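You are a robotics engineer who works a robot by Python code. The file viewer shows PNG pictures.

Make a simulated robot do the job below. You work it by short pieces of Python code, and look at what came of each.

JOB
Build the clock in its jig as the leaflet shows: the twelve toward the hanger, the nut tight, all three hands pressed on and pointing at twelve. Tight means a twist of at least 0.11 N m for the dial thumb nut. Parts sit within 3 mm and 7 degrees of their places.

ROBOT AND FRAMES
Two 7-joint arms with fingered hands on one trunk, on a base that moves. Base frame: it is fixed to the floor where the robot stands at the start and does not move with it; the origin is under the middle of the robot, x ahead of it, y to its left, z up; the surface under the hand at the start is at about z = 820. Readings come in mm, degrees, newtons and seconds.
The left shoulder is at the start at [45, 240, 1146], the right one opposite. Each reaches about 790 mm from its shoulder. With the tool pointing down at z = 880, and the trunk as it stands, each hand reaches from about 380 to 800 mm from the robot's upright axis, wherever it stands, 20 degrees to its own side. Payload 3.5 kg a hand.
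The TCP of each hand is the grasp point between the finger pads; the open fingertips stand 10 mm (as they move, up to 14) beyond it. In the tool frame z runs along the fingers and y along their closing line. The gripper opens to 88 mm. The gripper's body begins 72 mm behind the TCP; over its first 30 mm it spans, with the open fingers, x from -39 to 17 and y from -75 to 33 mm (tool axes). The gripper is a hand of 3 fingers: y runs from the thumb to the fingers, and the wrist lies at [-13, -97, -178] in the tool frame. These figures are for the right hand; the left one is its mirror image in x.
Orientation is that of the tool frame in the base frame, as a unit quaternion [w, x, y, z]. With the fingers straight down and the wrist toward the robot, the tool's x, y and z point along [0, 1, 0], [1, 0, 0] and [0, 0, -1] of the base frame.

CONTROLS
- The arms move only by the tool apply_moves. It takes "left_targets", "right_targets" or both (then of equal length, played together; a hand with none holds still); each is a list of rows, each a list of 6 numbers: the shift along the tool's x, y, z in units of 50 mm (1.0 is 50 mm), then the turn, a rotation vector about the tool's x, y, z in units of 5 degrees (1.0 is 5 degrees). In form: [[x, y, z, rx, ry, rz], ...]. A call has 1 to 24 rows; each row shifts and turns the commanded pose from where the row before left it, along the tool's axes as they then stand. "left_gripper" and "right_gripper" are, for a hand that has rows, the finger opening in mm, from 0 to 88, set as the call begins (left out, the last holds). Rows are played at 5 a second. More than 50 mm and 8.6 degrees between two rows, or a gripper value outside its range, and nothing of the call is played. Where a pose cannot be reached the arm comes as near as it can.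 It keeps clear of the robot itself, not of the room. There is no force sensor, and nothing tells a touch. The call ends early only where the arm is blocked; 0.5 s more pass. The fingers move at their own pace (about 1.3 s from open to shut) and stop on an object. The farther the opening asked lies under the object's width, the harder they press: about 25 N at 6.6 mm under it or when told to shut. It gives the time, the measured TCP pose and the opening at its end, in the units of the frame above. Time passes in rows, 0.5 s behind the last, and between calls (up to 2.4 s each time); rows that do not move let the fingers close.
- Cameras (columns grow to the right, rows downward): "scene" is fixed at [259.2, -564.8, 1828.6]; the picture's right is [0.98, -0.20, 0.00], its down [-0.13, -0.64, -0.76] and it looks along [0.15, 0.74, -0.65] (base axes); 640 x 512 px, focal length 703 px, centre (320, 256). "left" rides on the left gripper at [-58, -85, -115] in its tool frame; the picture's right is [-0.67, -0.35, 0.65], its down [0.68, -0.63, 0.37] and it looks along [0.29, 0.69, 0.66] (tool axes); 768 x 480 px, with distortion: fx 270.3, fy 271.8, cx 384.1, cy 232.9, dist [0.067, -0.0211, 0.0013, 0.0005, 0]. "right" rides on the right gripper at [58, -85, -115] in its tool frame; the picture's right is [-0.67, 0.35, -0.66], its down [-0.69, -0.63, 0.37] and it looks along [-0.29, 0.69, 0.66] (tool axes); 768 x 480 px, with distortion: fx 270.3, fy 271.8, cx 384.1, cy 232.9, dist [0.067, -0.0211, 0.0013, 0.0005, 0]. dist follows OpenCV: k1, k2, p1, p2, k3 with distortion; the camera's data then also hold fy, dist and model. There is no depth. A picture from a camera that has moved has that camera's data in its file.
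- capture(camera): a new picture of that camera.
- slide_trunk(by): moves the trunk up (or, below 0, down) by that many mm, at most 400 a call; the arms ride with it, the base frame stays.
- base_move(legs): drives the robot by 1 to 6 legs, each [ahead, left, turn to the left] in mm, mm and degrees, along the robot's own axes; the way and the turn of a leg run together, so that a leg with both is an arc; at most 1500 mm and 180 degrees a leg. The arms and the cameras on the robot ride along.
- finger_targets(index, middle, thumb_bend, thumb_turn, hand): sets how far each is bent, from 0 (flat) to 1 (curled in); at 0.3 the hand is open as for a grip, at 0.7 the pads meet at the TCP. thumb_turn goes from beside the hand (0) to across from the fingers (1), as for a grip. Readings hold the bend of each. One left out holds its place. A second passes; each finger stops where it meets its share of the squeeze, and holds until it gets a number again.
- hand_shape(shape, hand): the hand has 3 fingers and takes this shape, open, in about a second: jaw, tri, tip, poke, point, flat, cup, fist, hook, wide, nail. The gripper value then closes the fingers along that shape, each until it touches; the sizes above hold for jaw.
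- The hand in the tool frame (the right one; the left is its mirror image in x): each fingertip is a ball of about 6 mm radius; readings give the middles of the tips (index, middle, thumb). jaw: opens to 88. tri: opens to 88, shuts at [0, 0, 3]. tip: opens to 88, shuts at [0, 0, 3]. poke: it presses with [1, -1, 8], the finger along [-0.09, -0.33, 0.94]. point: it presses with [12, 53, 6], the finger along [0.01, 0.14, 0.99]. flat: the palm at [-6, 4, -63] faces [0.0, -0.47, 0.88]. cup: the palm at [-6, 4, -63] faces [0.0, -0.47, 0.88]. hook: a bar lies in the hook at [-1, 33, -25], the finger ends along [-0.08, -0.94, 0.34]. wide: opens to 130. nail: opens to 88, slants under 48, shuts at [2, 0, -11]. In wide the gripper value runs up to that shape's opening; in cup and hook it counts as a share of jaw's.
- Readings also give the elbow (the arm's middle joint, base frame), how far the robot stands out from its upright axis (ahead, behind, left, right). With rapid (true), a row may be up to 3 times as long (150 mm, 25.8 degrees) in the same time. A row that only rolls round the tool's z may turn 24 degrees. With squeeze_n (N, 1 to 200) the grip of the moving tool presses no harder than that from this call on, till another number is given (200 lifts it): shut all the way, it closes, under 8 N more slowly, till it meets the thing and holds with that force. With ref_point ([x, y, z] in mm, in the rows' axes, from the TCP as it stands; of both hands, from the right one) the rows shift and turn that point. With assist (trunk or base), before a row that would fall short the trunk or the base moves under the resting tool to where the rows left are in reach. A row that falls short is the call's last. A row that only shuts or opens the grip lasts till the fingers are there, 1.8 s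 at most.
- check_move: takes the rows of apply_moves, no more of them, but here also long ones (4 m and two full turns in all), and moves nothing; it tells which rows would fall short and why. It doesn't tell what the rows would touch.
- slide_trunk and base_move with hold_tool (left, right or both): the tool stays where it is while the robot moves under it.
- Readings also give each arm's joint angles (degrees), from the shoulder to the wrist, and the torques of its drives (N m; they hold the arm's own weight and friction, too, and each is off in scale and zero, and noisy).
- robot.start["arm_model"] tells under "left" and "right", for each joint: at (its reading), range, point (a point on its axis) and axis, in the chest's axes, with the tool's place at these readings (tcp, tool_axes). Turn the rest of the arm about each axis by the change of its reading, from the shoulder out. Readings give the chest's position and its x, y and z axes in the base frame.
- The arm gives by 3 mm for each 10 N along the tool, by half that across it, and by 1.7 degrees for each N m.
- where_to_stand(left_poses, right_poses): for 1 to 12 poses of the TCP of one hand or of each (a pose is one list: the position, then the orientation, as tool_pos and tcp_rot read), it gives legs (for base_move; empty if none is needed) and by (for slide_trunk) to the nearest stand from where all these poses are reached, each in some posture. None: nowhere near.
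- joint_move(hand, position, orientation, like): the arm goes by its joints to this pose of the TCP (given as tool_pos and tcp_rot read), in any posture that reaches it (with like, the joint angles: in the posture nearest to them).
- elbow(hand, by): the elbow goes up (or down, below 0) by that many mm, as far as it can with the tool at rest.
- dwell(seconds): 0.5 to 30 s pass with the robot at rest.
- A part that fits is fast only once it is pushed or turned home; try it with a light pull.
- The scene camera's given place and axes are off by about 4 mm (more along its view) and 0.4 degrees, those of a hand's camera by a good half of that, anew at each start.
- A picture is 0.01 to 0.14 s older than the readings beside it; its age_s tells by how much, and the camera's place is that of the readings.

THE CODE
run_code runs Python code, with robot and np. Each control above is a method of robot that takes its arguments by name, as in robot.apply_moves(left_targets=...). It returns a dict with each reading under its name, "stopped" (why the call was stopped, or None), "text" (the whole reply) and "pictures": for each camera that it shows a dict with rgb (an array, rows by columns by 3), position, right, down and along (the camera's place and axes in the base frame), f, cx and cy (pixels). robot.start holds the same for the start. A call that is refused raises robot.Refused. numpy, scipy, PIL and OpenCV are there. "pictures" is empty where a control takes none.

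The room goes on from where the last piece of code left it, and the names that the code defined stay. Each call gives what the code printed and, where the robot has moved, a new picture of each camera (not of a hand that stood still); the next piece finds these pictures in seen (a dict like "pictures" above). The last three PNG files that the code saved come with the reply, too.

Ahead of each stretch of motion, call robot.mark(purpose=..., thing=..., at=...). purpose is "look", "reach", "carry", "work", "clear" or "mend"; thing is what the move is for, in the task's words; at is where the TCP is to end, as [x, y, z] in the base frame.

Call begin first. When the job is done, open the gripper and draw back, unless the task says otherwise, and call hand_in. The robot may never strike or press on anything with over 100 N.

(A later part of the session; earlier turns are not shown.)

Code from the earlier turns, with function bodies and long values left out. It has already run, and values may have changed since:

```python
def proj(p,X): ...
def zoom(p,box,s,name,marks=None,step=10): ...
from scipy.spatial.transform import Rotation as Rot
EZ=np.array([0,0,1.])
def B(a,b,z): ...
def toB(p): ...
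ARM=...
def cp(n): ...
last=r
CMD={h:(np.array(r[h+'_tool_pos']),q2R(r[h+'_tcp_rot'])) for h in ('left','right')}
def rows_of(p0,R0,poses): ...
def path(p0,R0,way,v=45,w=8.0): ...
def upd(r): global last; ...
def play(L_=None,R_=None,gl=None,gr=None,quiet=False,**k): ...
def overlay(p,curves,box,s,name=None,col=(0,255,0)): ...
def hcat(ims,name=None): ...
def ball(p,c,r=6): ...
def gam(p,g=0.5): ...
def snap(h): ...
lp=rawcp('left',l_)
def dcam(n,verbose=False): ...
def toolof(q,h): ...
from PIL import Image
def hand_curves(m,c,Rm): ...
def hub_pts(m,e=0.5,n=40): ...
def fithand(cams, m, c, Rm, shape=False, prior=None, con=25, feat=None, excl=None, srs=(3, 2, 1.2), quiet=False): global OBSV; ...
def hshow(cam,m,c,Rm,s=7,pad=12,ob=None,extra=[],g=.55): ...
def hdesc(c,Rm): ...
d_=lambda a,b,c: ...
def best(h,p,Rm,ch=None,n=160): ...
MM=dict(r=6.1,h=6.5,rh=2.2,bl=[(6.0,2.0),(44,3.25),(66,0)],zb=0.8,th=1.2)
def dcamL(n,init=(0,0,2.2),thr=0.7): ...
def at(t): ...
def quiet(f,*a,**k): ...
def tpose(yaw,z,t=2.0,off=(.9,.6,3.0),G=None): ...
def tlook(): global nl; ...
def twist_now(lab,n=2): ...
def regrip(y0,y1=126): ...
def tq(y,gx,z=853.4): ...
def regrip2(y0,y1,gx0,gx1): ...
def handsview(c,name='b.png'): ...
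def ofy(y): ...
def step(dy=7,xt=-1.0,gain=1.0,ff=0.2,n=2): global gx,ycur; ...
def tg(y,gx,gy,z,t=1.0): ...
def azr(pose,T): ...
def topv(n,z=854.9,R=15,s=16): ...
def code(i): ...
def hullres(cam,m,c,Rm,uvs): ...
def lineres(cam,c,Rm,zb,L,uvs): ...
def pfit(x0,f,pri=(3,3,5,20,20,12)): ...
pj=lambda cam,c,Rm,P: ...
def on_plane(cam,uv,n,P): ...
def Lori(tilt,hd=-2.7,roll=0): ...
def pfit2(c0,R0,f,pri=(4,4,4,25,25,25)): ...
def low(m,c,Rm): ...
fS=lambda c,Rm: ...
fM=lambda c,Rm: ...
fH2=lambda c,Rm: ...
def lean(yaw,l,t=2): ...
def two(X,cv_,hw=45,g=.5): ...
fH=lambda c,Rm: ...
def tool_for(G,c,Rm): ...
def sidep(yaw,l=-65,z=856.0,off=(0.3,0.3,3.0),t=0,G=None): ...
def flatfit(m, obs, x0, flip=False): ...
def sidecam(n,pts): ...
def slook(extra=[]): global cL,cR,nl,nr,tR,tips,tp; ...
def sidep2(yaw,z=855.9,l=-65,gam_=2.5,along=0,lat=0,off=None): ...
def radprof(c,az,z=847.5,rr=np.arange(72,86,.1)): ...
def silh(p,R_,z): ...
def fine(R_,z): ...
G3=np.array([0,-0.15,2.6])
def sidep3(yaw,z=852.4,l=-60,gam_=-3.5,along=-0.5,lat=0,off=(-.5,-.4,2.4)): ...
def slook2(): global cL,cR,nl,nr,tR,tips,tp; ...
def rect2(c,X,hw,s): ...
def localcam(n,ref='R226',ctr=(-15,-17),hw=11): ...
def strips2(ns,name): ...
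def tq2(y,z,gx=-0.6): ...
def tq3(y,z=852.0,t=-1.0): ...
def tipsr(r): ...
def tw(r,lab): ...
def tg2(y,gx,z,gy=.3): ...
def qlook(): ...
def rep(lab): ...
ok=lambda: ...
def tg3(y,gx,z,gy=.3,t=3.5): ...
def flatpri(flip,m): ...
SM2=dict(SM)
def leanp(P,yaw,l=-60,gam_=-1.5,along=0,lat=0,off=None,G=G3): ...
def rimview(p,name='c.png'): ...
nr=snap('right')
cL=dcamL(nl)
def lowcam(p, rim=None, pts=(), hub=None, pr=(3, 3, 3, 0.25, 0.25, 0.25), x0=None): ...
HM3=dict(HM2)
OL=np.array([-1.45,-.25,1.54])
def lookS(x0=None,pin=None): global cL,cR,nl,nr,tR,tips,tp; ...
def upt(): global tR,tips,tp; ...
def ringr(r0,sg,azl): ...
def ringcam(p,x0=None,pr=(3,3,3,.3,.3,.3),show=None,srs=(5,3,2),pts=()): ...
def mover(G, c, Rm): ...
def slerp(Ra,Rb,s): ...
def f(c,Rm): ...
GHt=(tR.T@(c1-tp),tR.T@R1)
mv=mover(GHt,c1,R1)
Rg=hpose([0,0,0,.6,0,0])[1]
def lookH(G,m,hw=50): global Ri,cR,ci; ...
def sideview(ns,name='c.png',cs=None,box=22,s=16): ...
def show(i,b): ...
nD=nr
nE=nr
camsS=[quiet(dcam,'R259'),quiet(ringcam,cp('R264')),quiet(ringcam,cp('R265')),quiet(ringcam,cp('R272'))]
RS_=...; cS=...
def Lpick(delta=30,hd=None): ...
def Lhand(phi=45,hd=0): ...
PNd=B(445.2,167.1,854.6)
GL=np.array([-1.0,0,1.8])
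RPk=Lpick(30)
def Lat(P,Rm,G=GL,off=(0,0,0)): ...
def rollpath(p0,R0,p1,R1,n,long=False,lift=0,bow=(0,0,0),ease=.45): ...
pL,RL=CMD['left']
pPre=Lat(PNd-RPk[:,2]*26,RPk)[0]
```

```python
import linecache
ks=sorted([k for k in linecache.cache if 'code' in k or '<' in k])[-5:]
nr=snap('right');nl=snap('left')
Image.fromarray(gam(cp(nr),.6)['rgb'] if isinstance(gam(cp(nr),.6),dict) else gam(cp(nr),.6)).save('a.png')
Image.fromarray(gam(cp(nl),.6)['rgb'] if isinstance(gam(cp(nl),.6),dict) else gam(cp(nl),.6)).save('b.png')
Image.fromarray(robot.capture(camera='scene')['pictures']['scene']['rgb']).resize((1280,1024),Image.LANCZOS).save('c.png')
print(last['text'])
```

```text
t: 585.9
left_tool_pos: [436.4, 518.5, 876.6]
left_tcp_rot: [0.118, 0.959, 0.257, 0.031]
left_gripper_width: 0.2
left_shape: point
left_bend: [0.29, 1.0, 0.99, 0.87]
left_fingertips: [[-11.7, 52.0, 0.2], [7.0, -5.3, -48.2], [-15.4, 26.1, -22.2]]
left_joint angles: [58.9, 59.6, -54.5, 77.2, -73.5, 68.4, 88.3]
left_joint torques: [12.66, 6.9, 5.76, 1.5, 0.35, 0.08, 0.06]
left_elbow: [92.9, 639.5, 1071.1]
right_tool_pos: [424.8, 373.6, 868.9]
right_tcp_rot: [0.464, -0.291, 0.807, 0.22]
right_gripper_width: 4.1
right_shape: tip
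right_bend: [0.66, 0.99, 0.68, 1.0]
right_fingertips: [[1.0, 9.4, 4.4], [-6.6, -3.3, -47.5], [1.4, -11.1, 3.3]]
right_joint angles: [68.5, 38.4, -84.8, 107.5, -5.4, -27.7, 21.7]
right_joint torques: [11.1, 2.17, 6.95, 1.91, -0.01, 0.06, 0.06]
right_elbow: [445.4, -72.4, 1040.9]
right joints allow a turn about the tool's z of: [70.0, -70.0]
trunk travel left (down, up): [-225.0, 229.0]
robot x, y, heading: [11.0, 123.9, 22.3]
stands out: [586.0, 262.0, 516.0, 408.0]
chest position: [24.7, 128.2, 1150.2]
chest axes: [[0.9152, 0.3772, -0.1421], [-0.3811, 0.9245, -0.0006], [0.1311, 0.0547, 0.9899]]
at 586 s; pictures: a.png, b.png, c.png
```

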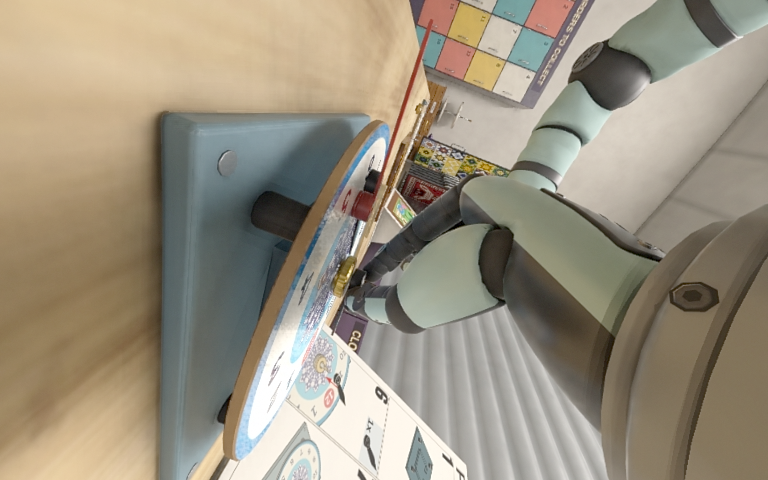

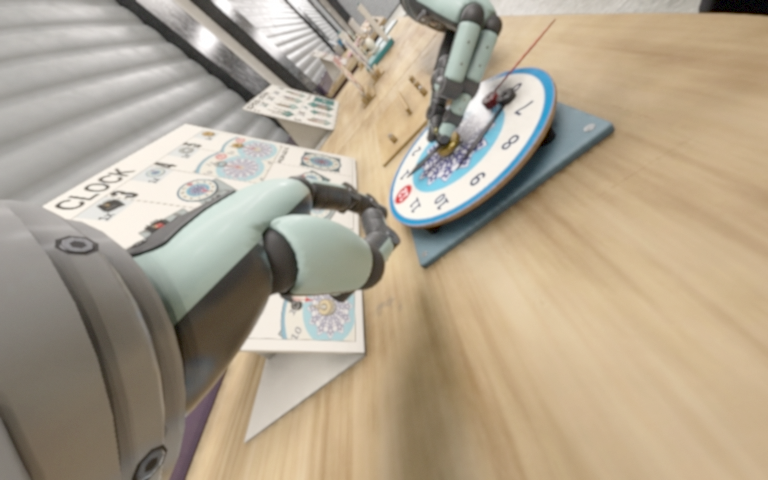

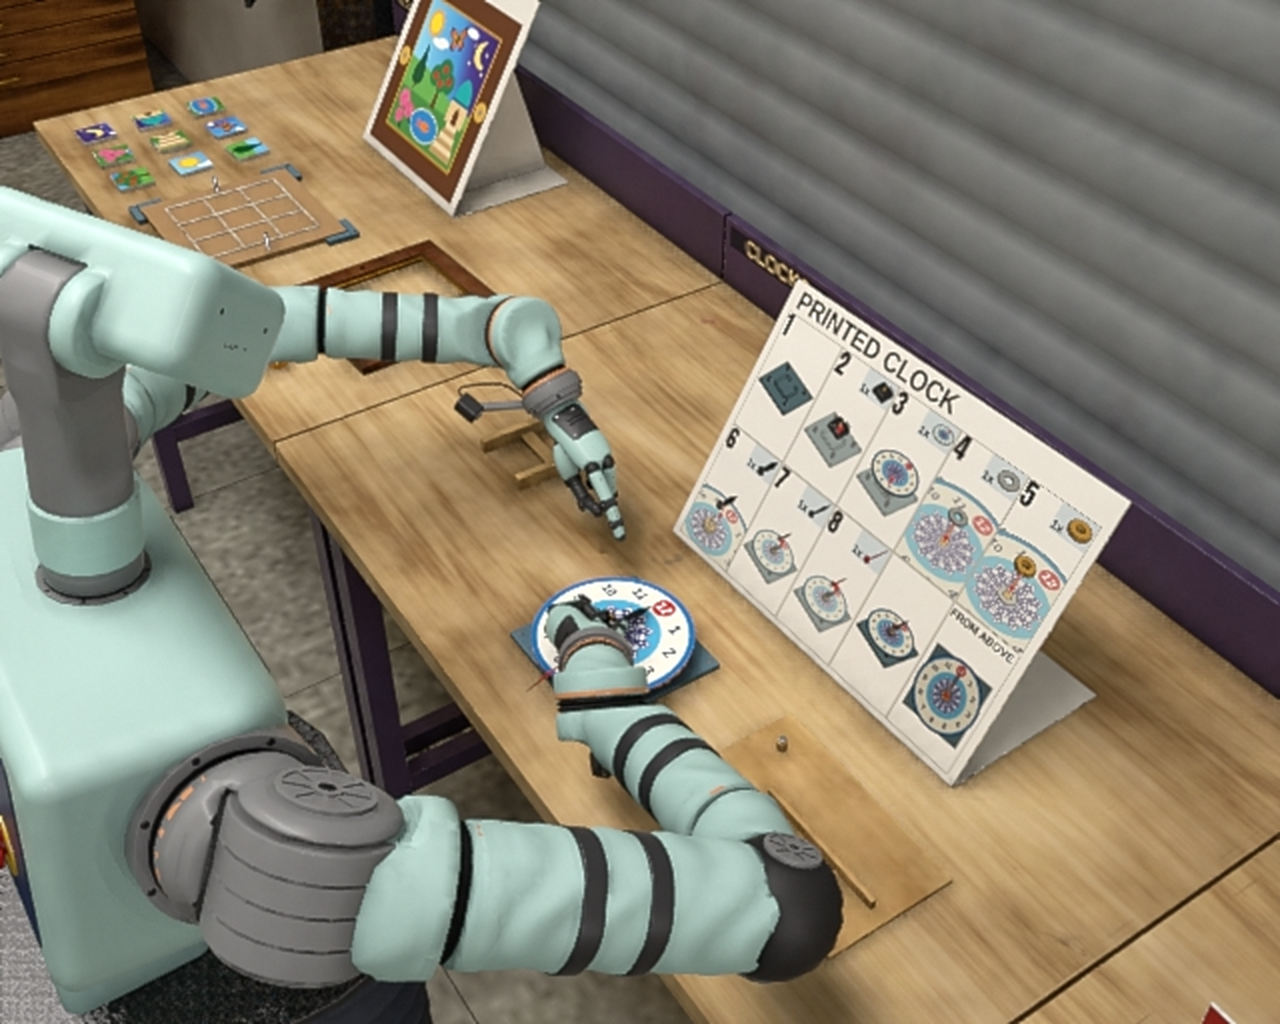

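```python
pR,RR=CMD['right'];print('R axes',[toB(RR[:,k]).round(2) for k in range(3)],'G3',toB(pR+RR@G3))
pW,RW=leanp((530,100,890),108)
for nm,v in (('cam',[58,-85,-115]),('wrist',[-13,-97,-178]),('knuckle',[0,50,-36]),('thumb',[0,-50,-60])):
    print(nm,'now',toB(pR+RR@v).round(0),'wait',toB(pW+RW@v).round(0))
pL,RL=CMD['left'];pPre=Lat(PNd-RPk[:,2]*26,RPk)[0]
psL,ang,ax=rollpath(pL,RL,pPre,RPk,24,False,lift=30,bow=(0,45,0),ease=.25)
rows=np.array(rows_of(pL,RL,psL));print(np.linalg.norm(rows[:,3:],axis=1).max()*5,np.linalg.norm(rows[:,:3],axis=1).max()*50)
for p_,R_ in psL[1::2]:print('  tcp',toB(p_).round(0),'cam',toB(p_+R_@[-58,-85,-115]).round(0),'wrist',toB(p_+R_@[13,-97,-178]).round(0),'knuckle',toB(p_+R_@[0,50,-36]).round(0),'thumbk',toB(p_+R_@[0,-45,-50]).round(0))
print(robot.check_move(left_targets=rows.tolist())['text'][:420])
```

```text
R axes [array([-0.47, -0.1 , -0.88]), array([-0.35,  0.93,  0.08]), array([ 0.81,  0.34, -0.47])] G3 [537.06 187.27 868.54]
cam now [444.  62. 866.] wait [430. -22. 898.]
wrist now [430.  36. 958.] wait [417. -41. 991.]
knuckle now [488. 221. 891.] wait [481. 137. 912.]
thumb now [503. 119. 894.] wait [493.  35. 922.]
8.15797689233095 12.792594115294529
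  tcp [590. 319. 883.] cam [524. 429. 968.] wrist [ 588.  453. 1035.] knuckle [583. 278. 929.] thumbk [587. 374. 922.]
  tcp [577. 319. 889.] cam [521. 438. 969.] wrist [ 579.  449. 1045.] knuckle [557. 280. 932.] thumbk [579. 373. 929.]
  tcp [564. 318. 895.] cam [521. 445. 972.] wrist [ 567.  443. 1055.] knuckle [530. 283. 933.] thumbk [570. 370. 937.]
  tcp [550. 315. 900.] cam [522. 447. 975.] wrist [ 553.  434. 1064.] knuckle [504. 288. 930.] thumbk [560. 364. 945.]
  tcp [535. 309. 903.] cam [525. 443. 979.] wrist [ 537.  421. 1072.] knuckle [479. 292. 924.] thumbk [548. 354. 951.]
  tcp [519. 299. 903.] cam [526. 430. 984.] wrist [ 518.  405. 1076.] knuckle [459. 294. 914.] thumbk [533. 339. 955.]
  tcp [504. 285. 901.] cam [526. 410. 989.] wrist [ 497.  387. 1077.] knuckle [443. 294. 902.] thumbk [518. 320. 957.]
  tcp [489. 268. 896.] cam [523. 383. 993.] wrist [ 475.  366. 1074.] knuckle [432. 290. 888.] thumbk [501. 298. 955.]
  tcp [475. 248. 890.] cam [516. 353. 996.] wrist [ 453.  344. 1068.] knuckle [426. 283. 874.] thumbk [483. 275. 952.]
  tcp [461. 228. 883.] cam [506. 320. 998.] wrist [ 432.  324. 1060.] knuckle [423. 272. 862.] thumbk [465. 251. 946.]
  tcp [449. 208. 875.] cam [493. 289. 999.] wrist [ 414.  305. 1051.] knuckle [422. 258. 851.] thumbk [448. 229. 939.]
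  tcp [438. 190. 868.] cam [ 479.  260. 1000.] wrist [ 397.  289. 1042.] knuckle [423. 244. 843.] thumbk [432. 210. 932.]
every row is in reach
left fingertips at the last pose, as now bent (base frame): [[327.0, 368.0, 822.0], [303.0, 366.0, 896.0], [325.0, 374.0, 856.0]]
at 586 s; pictures: scene
```

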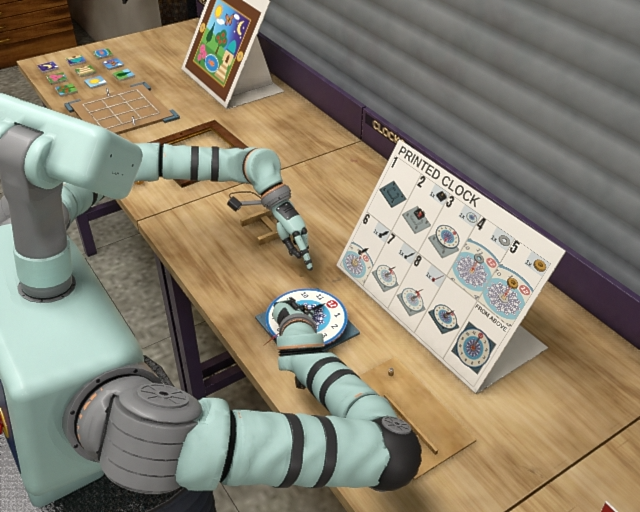

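```python
robot.mark(purpose='mend',thing='second hand (fallen on the dial), pick it up by its needle',at=list(pPre))
r=robot.hand_shape(shape='tip',hand='left');upd(r)
print(r['left_fingertips'],r['left_gripper_width'],r['right_gripper_width'])
P0=toB(pR+RR@G3)-OL
up=[(pR+[0,0,dz],RR) for dz in (0.3,1,3,8,15)]
mid=(pR+d_(-1,-6,22),RR)
psR=up+[mid]+path(*mid,[(pW,RW)],v=18)
print(len(psR))
play(L_=psL,R_=psR,gl=22,gr=24)
nr=snap('right');nl=snap('left')
def full(n,name,g=.6):
    x=gam(cp(n),g);Image.fromarray(x['rgb'] if isinstance(x,dict) else x).save(name)
full(nr,'a.png');full(nl,'b.png')
```

```text
[[-0.4, 48.5, 2.3], [7.3, -4.5, -40.0], [-1.9, -44.8, 3.0]] 82.8 5.9
11
t 592.8 chest [22.8, 127.3, 1148.2]
left [332.1 339.6 866.8] B [435.8  188.94 866.8 ] err [-1.51 -1.82 -1.7 ] rot err [-0.2 -0.2 -0.4] w 23.8 
   q [65.0, 63.5, -74.3, 130.8, -132.2, 67.8, -10.4] el [92.9, 642.9, 1095.8] tips [[0.5, 17.0, 3.5], [7.3, -4.5, -40.0], [0.4, -17.8, 1.7]]
right [451.8 290.6 890.8] B [528.11  98.35 890.8 ] err [ 1.92 -0.1  -2.04] rot err [ 0.04  0.28 -0.12] w 25.8 
   q [70.1, 55.0, -86.4, 120.4, -0.8, -27.5, 20.2] el [449.3, -145.9, 1090.9] tips [[-0.1, 18.3, 3.2], [-7.1, -4.1, -40.1], [-0.3, -18.2, 2.1]]
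at 593 s; pictures: scene, right, left, a.png, b.png
```

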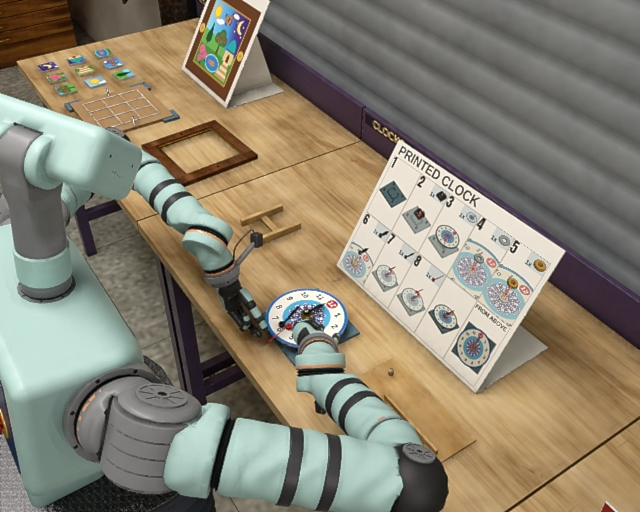

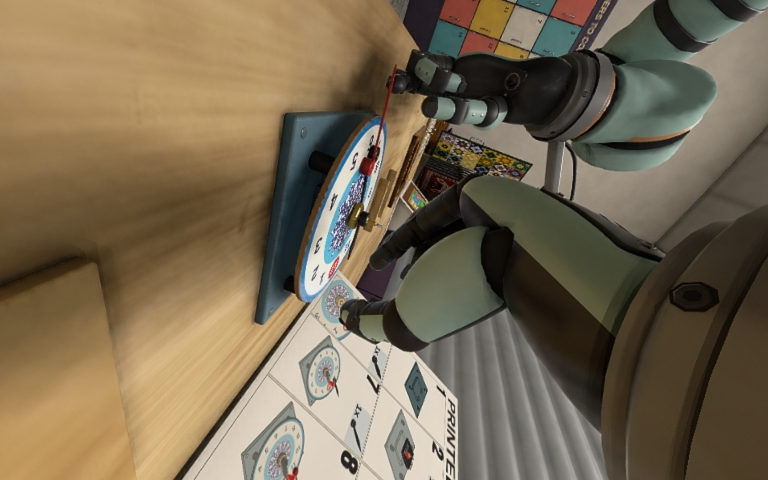

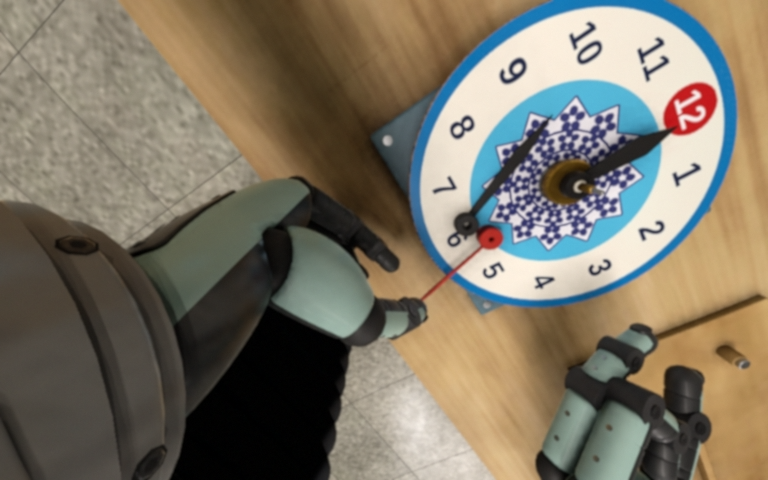

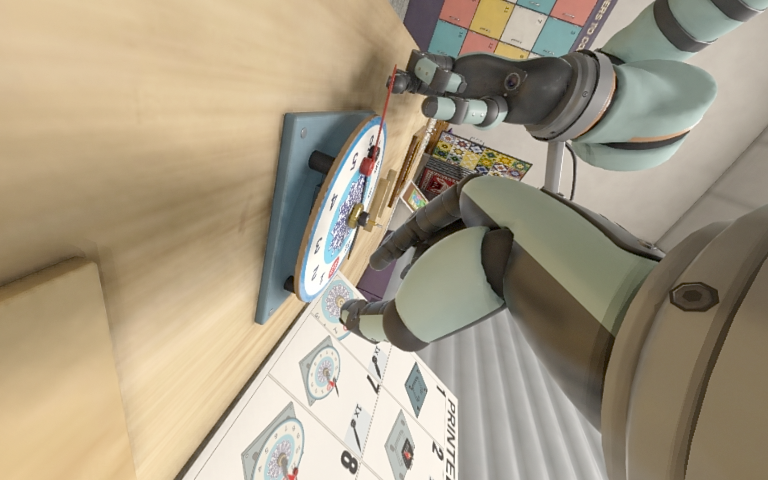

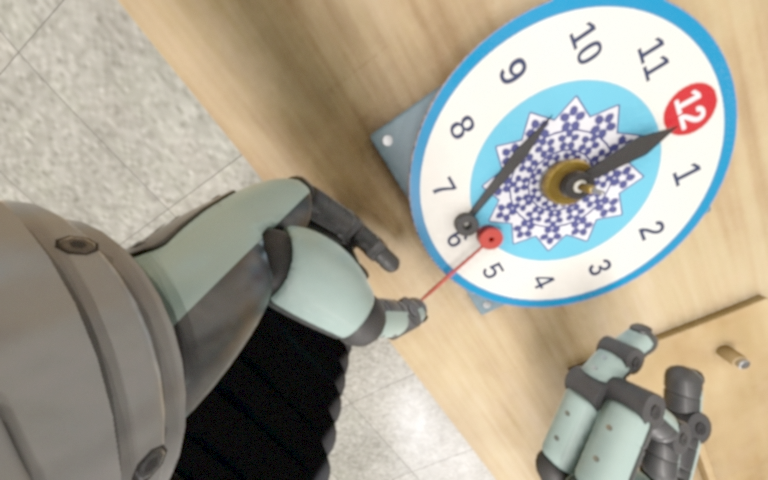

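```python
cL=dcamL(nl,init=(0,0,0));cR=ringcam(cp(nr))
def uptL():
    global lp,lR,ltips
    lp,lR=toolof(cL,'left');ltips=np.array(last['left_fingertips'])@lR.T+lp
    print('L idx',toB(ltips[0]),'thumb',toB(ltips[2]),'GL',toB(lp+lR@GL),'cmd-true',toB(CMD['left'][0]+CMD['left'][1]@GL-lp-lR@GL),last['left_fingertips'],last['left_gripper_width'])
uptL()
def twoL(X,cv_,hw=45,g=.5,hwl=None):
    hwl=hwl or hw
    for c,nm,h_,g_ in ((cR,'a.png',hw,g),(cL,'b.png',hwl,.7)):
        uv=proj(c,X)[0].astype(int);Image.fromarray(overlay(gam(c,g_),cv_+[ball(c,ltips[k],5.5) for k in (0,2)],(max(0,uv[0]-h_),max(0,uv[1]-h_),min(768,uv[0]+h_),min(480,uv[1]+h_)),int(480/h_))).save(nm)
twoL(PNd+d_(15,8,5),hand_curves(SM2,cS,RS_)+hand_curves(MM,*Fminute),hw=70)
print(hdesc(cS,RS_),hdesc(*Fminute))
```

```text
L226 dial at [536.8  185.15 847.94] [-0.1  -0.19  0.23] n 19 rms 0.49
ringcam [ 0.26  1.21 -0.85 -0.21 -0.05  0.01] n 178 mad 0.30 sd [1.01 0.55 0.37]
L idx [436.96 195.02 850.35] thumb [441.04 179.74 881.4 ] GL [440.17 188.61 865.93] cmd-true [-0.91  0.21  1.67] [[0.5, 17.0, 3.5], [7.3, -4.5, -40.0], [0.4, -17.8, 1.7]] 23.8
foot [493.47 180.38 855.45] heading -164.7 blade rise 0.8 axis [-0.01 -0.01 -1.  ] foot [485.08 193.39 847.51] heading 23.6 blade rise 1.2 axis [-0.01 -0.03  1.  ]
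at 593 s; pictures: a.png, b.png
```

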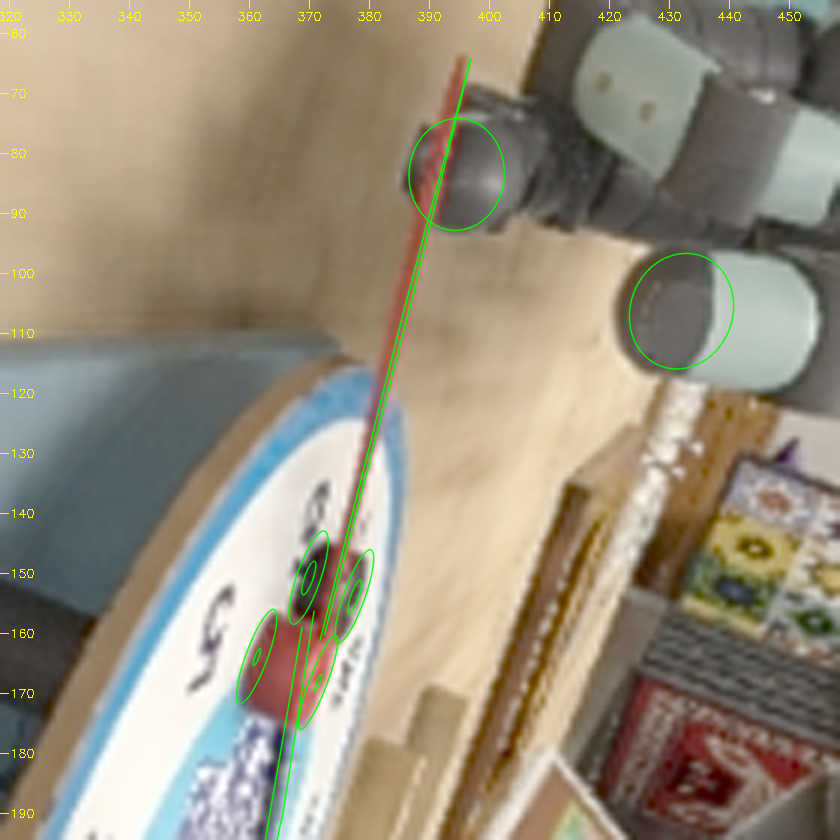

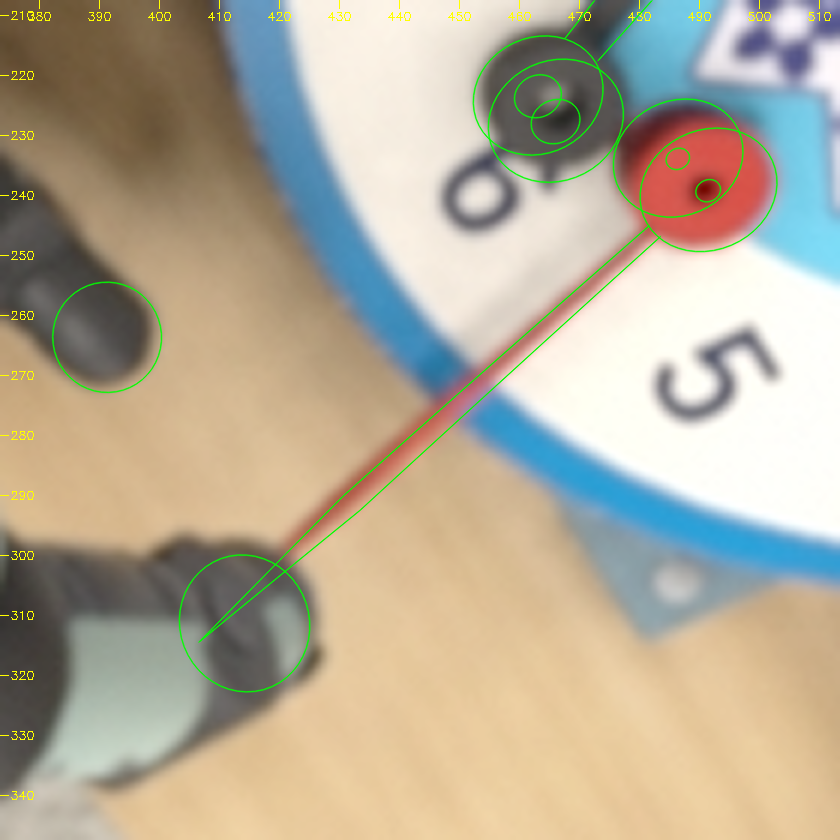

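```python
def f(c,Rm):
    return np.r_[(pj(cL,c,Rm,[0,0,0])-[490.7,238.5])/.5,lineres(cL,c,Rm,.9,62,np.array([(425,295),(440,281),(465,258.5)]))/.4,lineres(cR,c,Rm,.9,62,np.array([(395.3,65),(386.2,102),(377.5,139)]))/.4,(pj(cR,c,Rm,[68.5,0,.9])-[395.6,63.5])/1.,(toB(c)[2]-855.3)/.5,np.degrees(Rm[2,1])/1.]
cS2,RS2=pfit2(cS,RS_,f)
PN2=cS2+RS2@[50,0,.9];print(toB(PN2))
OLL=(-.9,.2,1.7)
pk=Lat(PN2,RPk,off=OLL)
robot.mark(purpose='mend',thing='second hand (fallen on the dial), pick it up by its needle',at=list(pk[0]))
p0=CMD['left'][0]
play(L_=[(p0+(pk[0]-p0)*s,RPk) for s in (.2,.45,.7,.9,1)],gl=17)
def lookL():
    global nr,nl,cL,cR
    nr=snap('right');nl=snap('left');cL=dcamL(nl,init=(0,0,0));cR=ringcam(cp(nr));uptL()
lookL()
twoL(PN2+d_(10,4,2),hand_curves(SM2,cS2,RS2),hw=55)
print('needle in tool',lR.T@(PN2-lp))
```

```text
foot [493.32 181.23 855.27] heading -164.9 blade rise -0.1 axis [ 0.  0. -1.] 
  sd [0.3 0.4 0.3 0.8 0.7 0.5] res [-0.5 -0.8 -0.8  0.5  1.4  0.2 -0.4  0.1  0.  -0.2 -0.1  0. ]
[445.04 168.24 854.33]
t 594.2 chest [22.8, 127.3, 1148.2]
left [344.5 322.  854.7] B [440.63 167.96 854.7 ] err [-1.33 -2.4  -2.23] rot err [-0.2 -0.2 -0.4] w 17.1 
   q [65.2, 58.5, -75.4, 127.9, -135.3, 68.8, -8.5] el [108.8, 636.3, 1085.6] tips [[0.3, 13.1, 3.1], [6.6, -3.4, -39.1], [-0.4, -14.7, 2.5]]
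L227 dial at [536.21 186.74 847.42] [-0.14 -0.26  0.22] n 15 rms 0.56
ringcam [ 0.29  1.36 -0.97 -0.19 -0.04  0.01] n 178 mad 0.31 sd [1.01 0.55 0.37]
L idx [441.26 173.03 841.78] thumb [445.29 160.26 866.16] GL [443.87 168.11 853.78] cmd-true [0.26 0.33 2.25] [[0.3, 13.1, 3.1], [6.6, -3.4, -39.1], [-0.4, -14.7, 2.5]] 17.1
needle in tool [-2.16 -0.56  1.68]
at 594 s; pictures: scene, left, a.png, b.png
```

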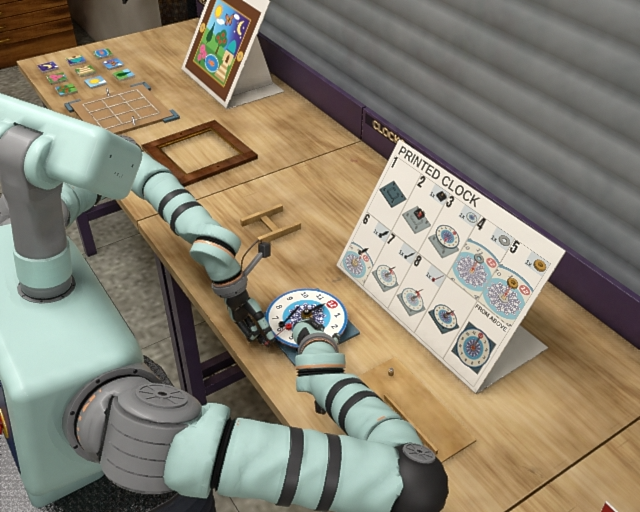

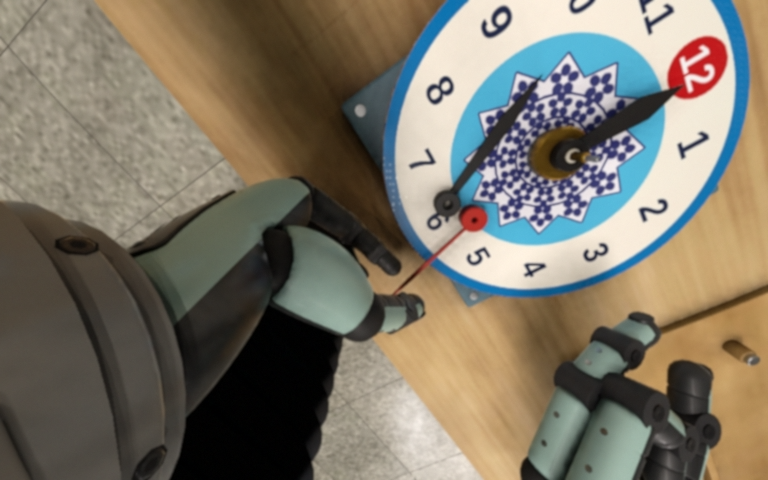

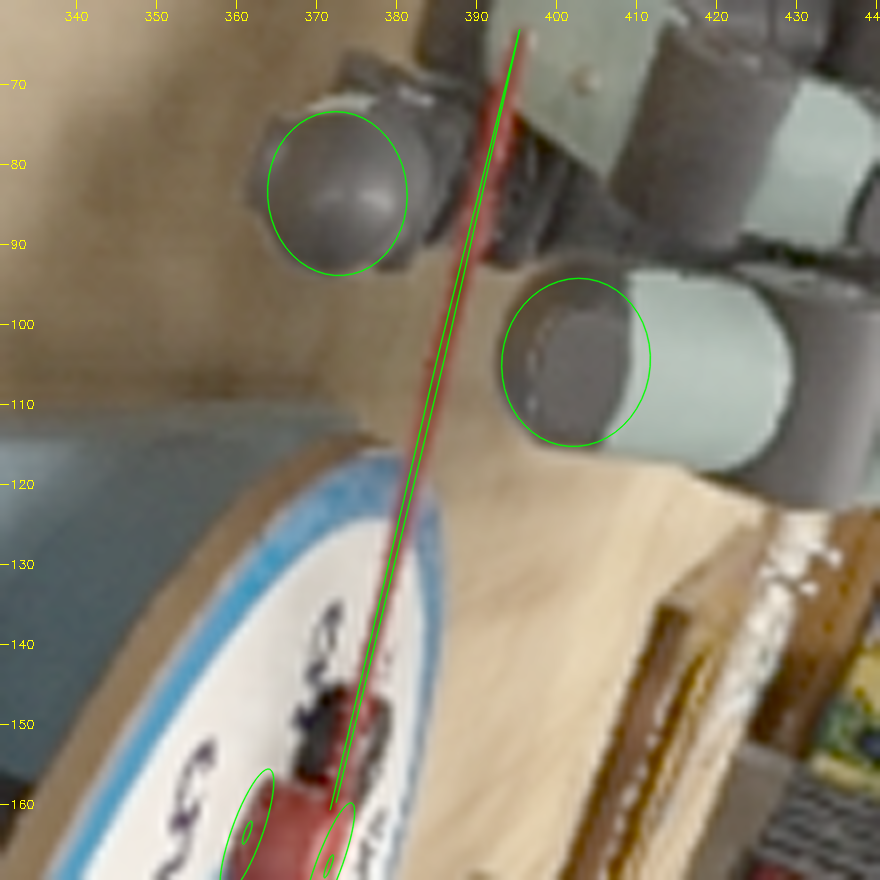

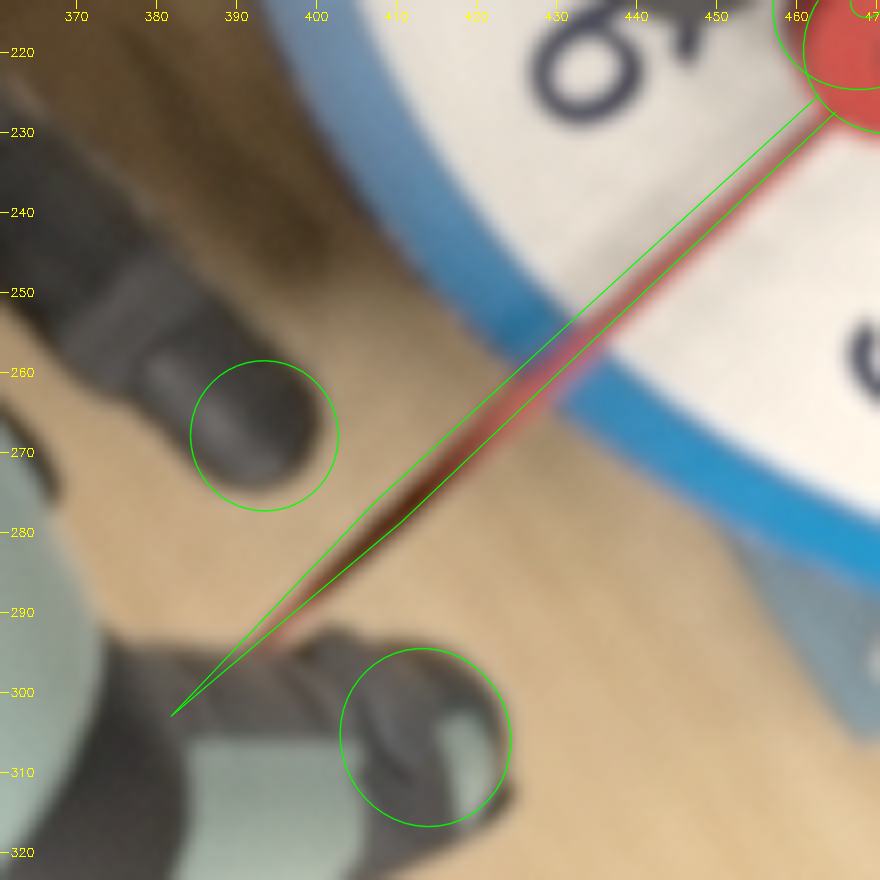

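```python
p0=CMD['left'][0]+RPk@[0,0,.4]
play(L_=[(p0,RPk)]*6,gl=0,squeeze_n=6)
lookL()
twoL(PN2+d_(22,6,2),hand_curves(SM2,cS2,RS2),hw=70)
print('needle in tool',lR.T@(PN2-lp))
```

```text
t 596.5 chest [22.9, 127.2, 1148.2]
left [345.1 321.5 855.7] B [440.99 167.27 855.7 ] err [-0.94 -2.62 -1.03] rot err [-0.2 -0.2 -0.4] w 0.0 
   q [65.2, 58.3, -75.4, 127.9, -135.3, 68.9, -8.4] el [109.6, 630.4, 1083.8] tips [[-1.9, 1.9, 3.0], [7.8, -3.0, -47.8], [1.5, -1.9, 2.0]]
L228 dial at [536.97 185.21 848.14] [-0.12 -0.18  0.27] n 15 rms 0.57
ringcam [ 0.22  1.36 -0.75 -0.22 -0.04  0.01] n 182 mad 0.29 sd [1.01 0.55 0.37]
L idx [444.86 167.44 851.68] thumb [441.83 165.57 855.46] GL [443.96 167.29 853.92] cmd-true [0.27 0.81 1.9 ] [[-1.9, 1.9, 3.0], [7.8, -3.0, -47.8], [1.5, -1.9, 2.0]] 0.0
needle in tool [-2.29 -0.03  1.05]
at 596 s; pictures: scene, left, a.png, b.png
```

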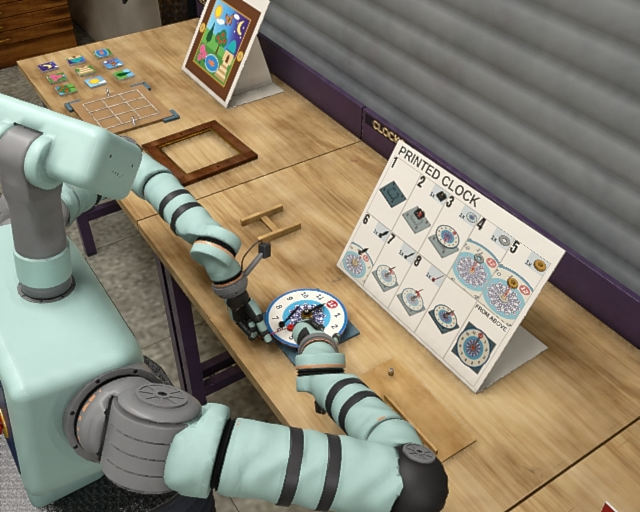

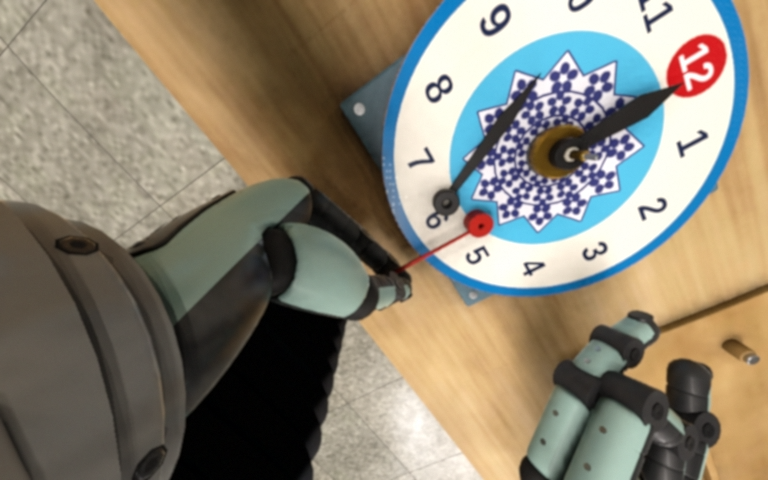

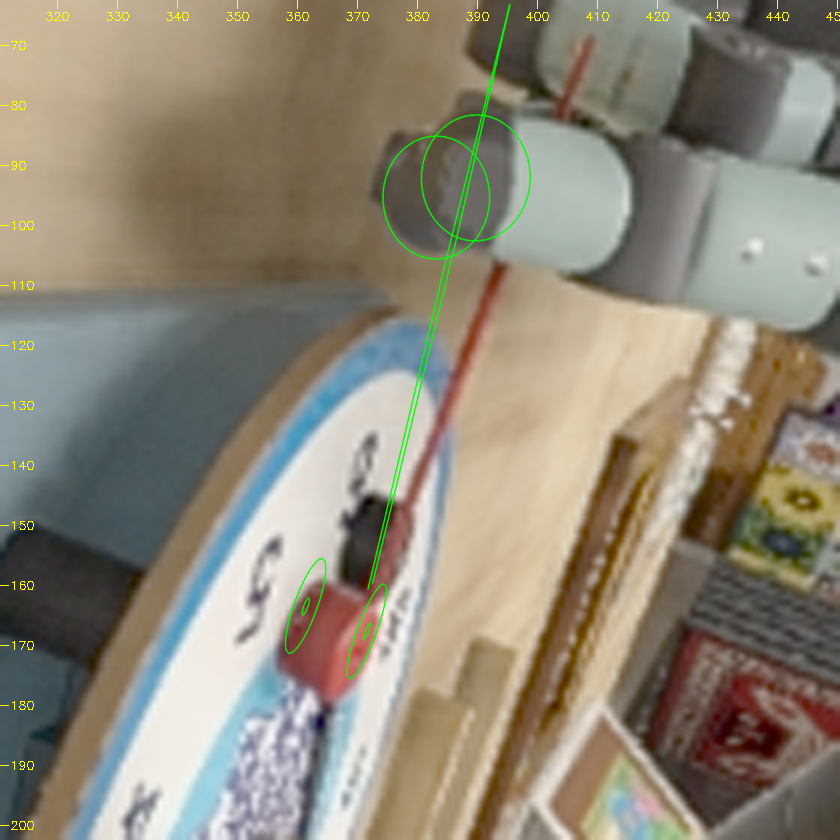

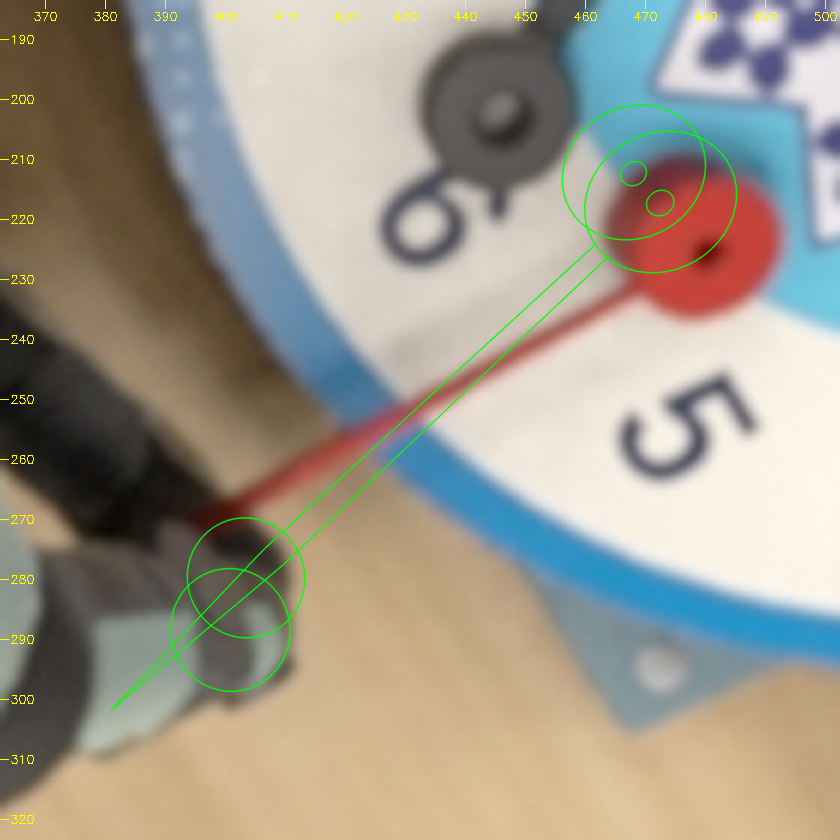

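```python
def f(c,Rm):
    return np.r_[(pj(cL,c,Rm,[0,0,0])-[480.3,225.4])/.5,lineres(cL,c,Rm,.9,62,np.array([(400,268.3),(432,251.5),(466,233)]))/.4,lineres(cR,c,Rm,.9,62,np.array([(408.5,70),(404.5,81),(393.8,107),(379,145)]))/.4,(pj(cR,c,Rm,[68.5,0,.9])-[408.9,68.5])/1.,
      hullres(cL,SM2,c,Rm,[(463.5,222),(470,212.5),(479,209.8),(492.5,223),(479,236.3)])/.7,hullres(cR,SM2,c,Rm,[(357,171),(362,161),(365,179),(372,171)])/.7]
cS3,RS3=pfit2(cS2,RS2,f,pri=(8,8,8,25,25,25))
for t in (40,45,50,55,60,68):print(t,(lR.T@(cS3+RS3@[t,0,.9]-lp)).round(1))
twoL(PN2+d_(22,6,2),hand_curves(SM2,cS3,RS3),hw=70)
print(last['left_bend'])
Image.fromarray(hcat([zoom(gam(cL,.4),(340,230,430,320),8,None),zoom(gam(cR,.4),(365,55,445,135),9,None)])).save('c.png')
print('lowest',toB((hub_pts(SM2,n=72)@RS3.T+cS3)[np.argmin((hub_pts(SM2,n=72)@RS3.T+cS3)[:,2])]))
```

```text
foot [494.69 175.66 856.23] heading 177.5 blade rise 3.8 axis [-0.07 -0.02 -1.  ] 
  sd [0.2 0.2 0.3 2.8 1.6 0.5] res [ 1.   0.3  0.6 -0.9 -0.7  0.1  0.7 -0.7 -0.7  0.3 -0.3  0.2 -0.9  0.4 -0.6 -0.9 -0.2 -1.   0.8  0.4]
40 [-14.    0.   -6.3]
45 [-9.3  0.5 -7.7]
50 [-4.5  0.9 -9.2]
55 [  0.3   1.4 -10.6]
60 [  5.    1.8 -12.1]
68 [ 12.7   2.5 -14.4]
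[0.71, 1.0, 0.7, 1.0]
lowest [499.46 177.16 847.48]
at 596 s; pictures: a.png, b.png, c.png
```

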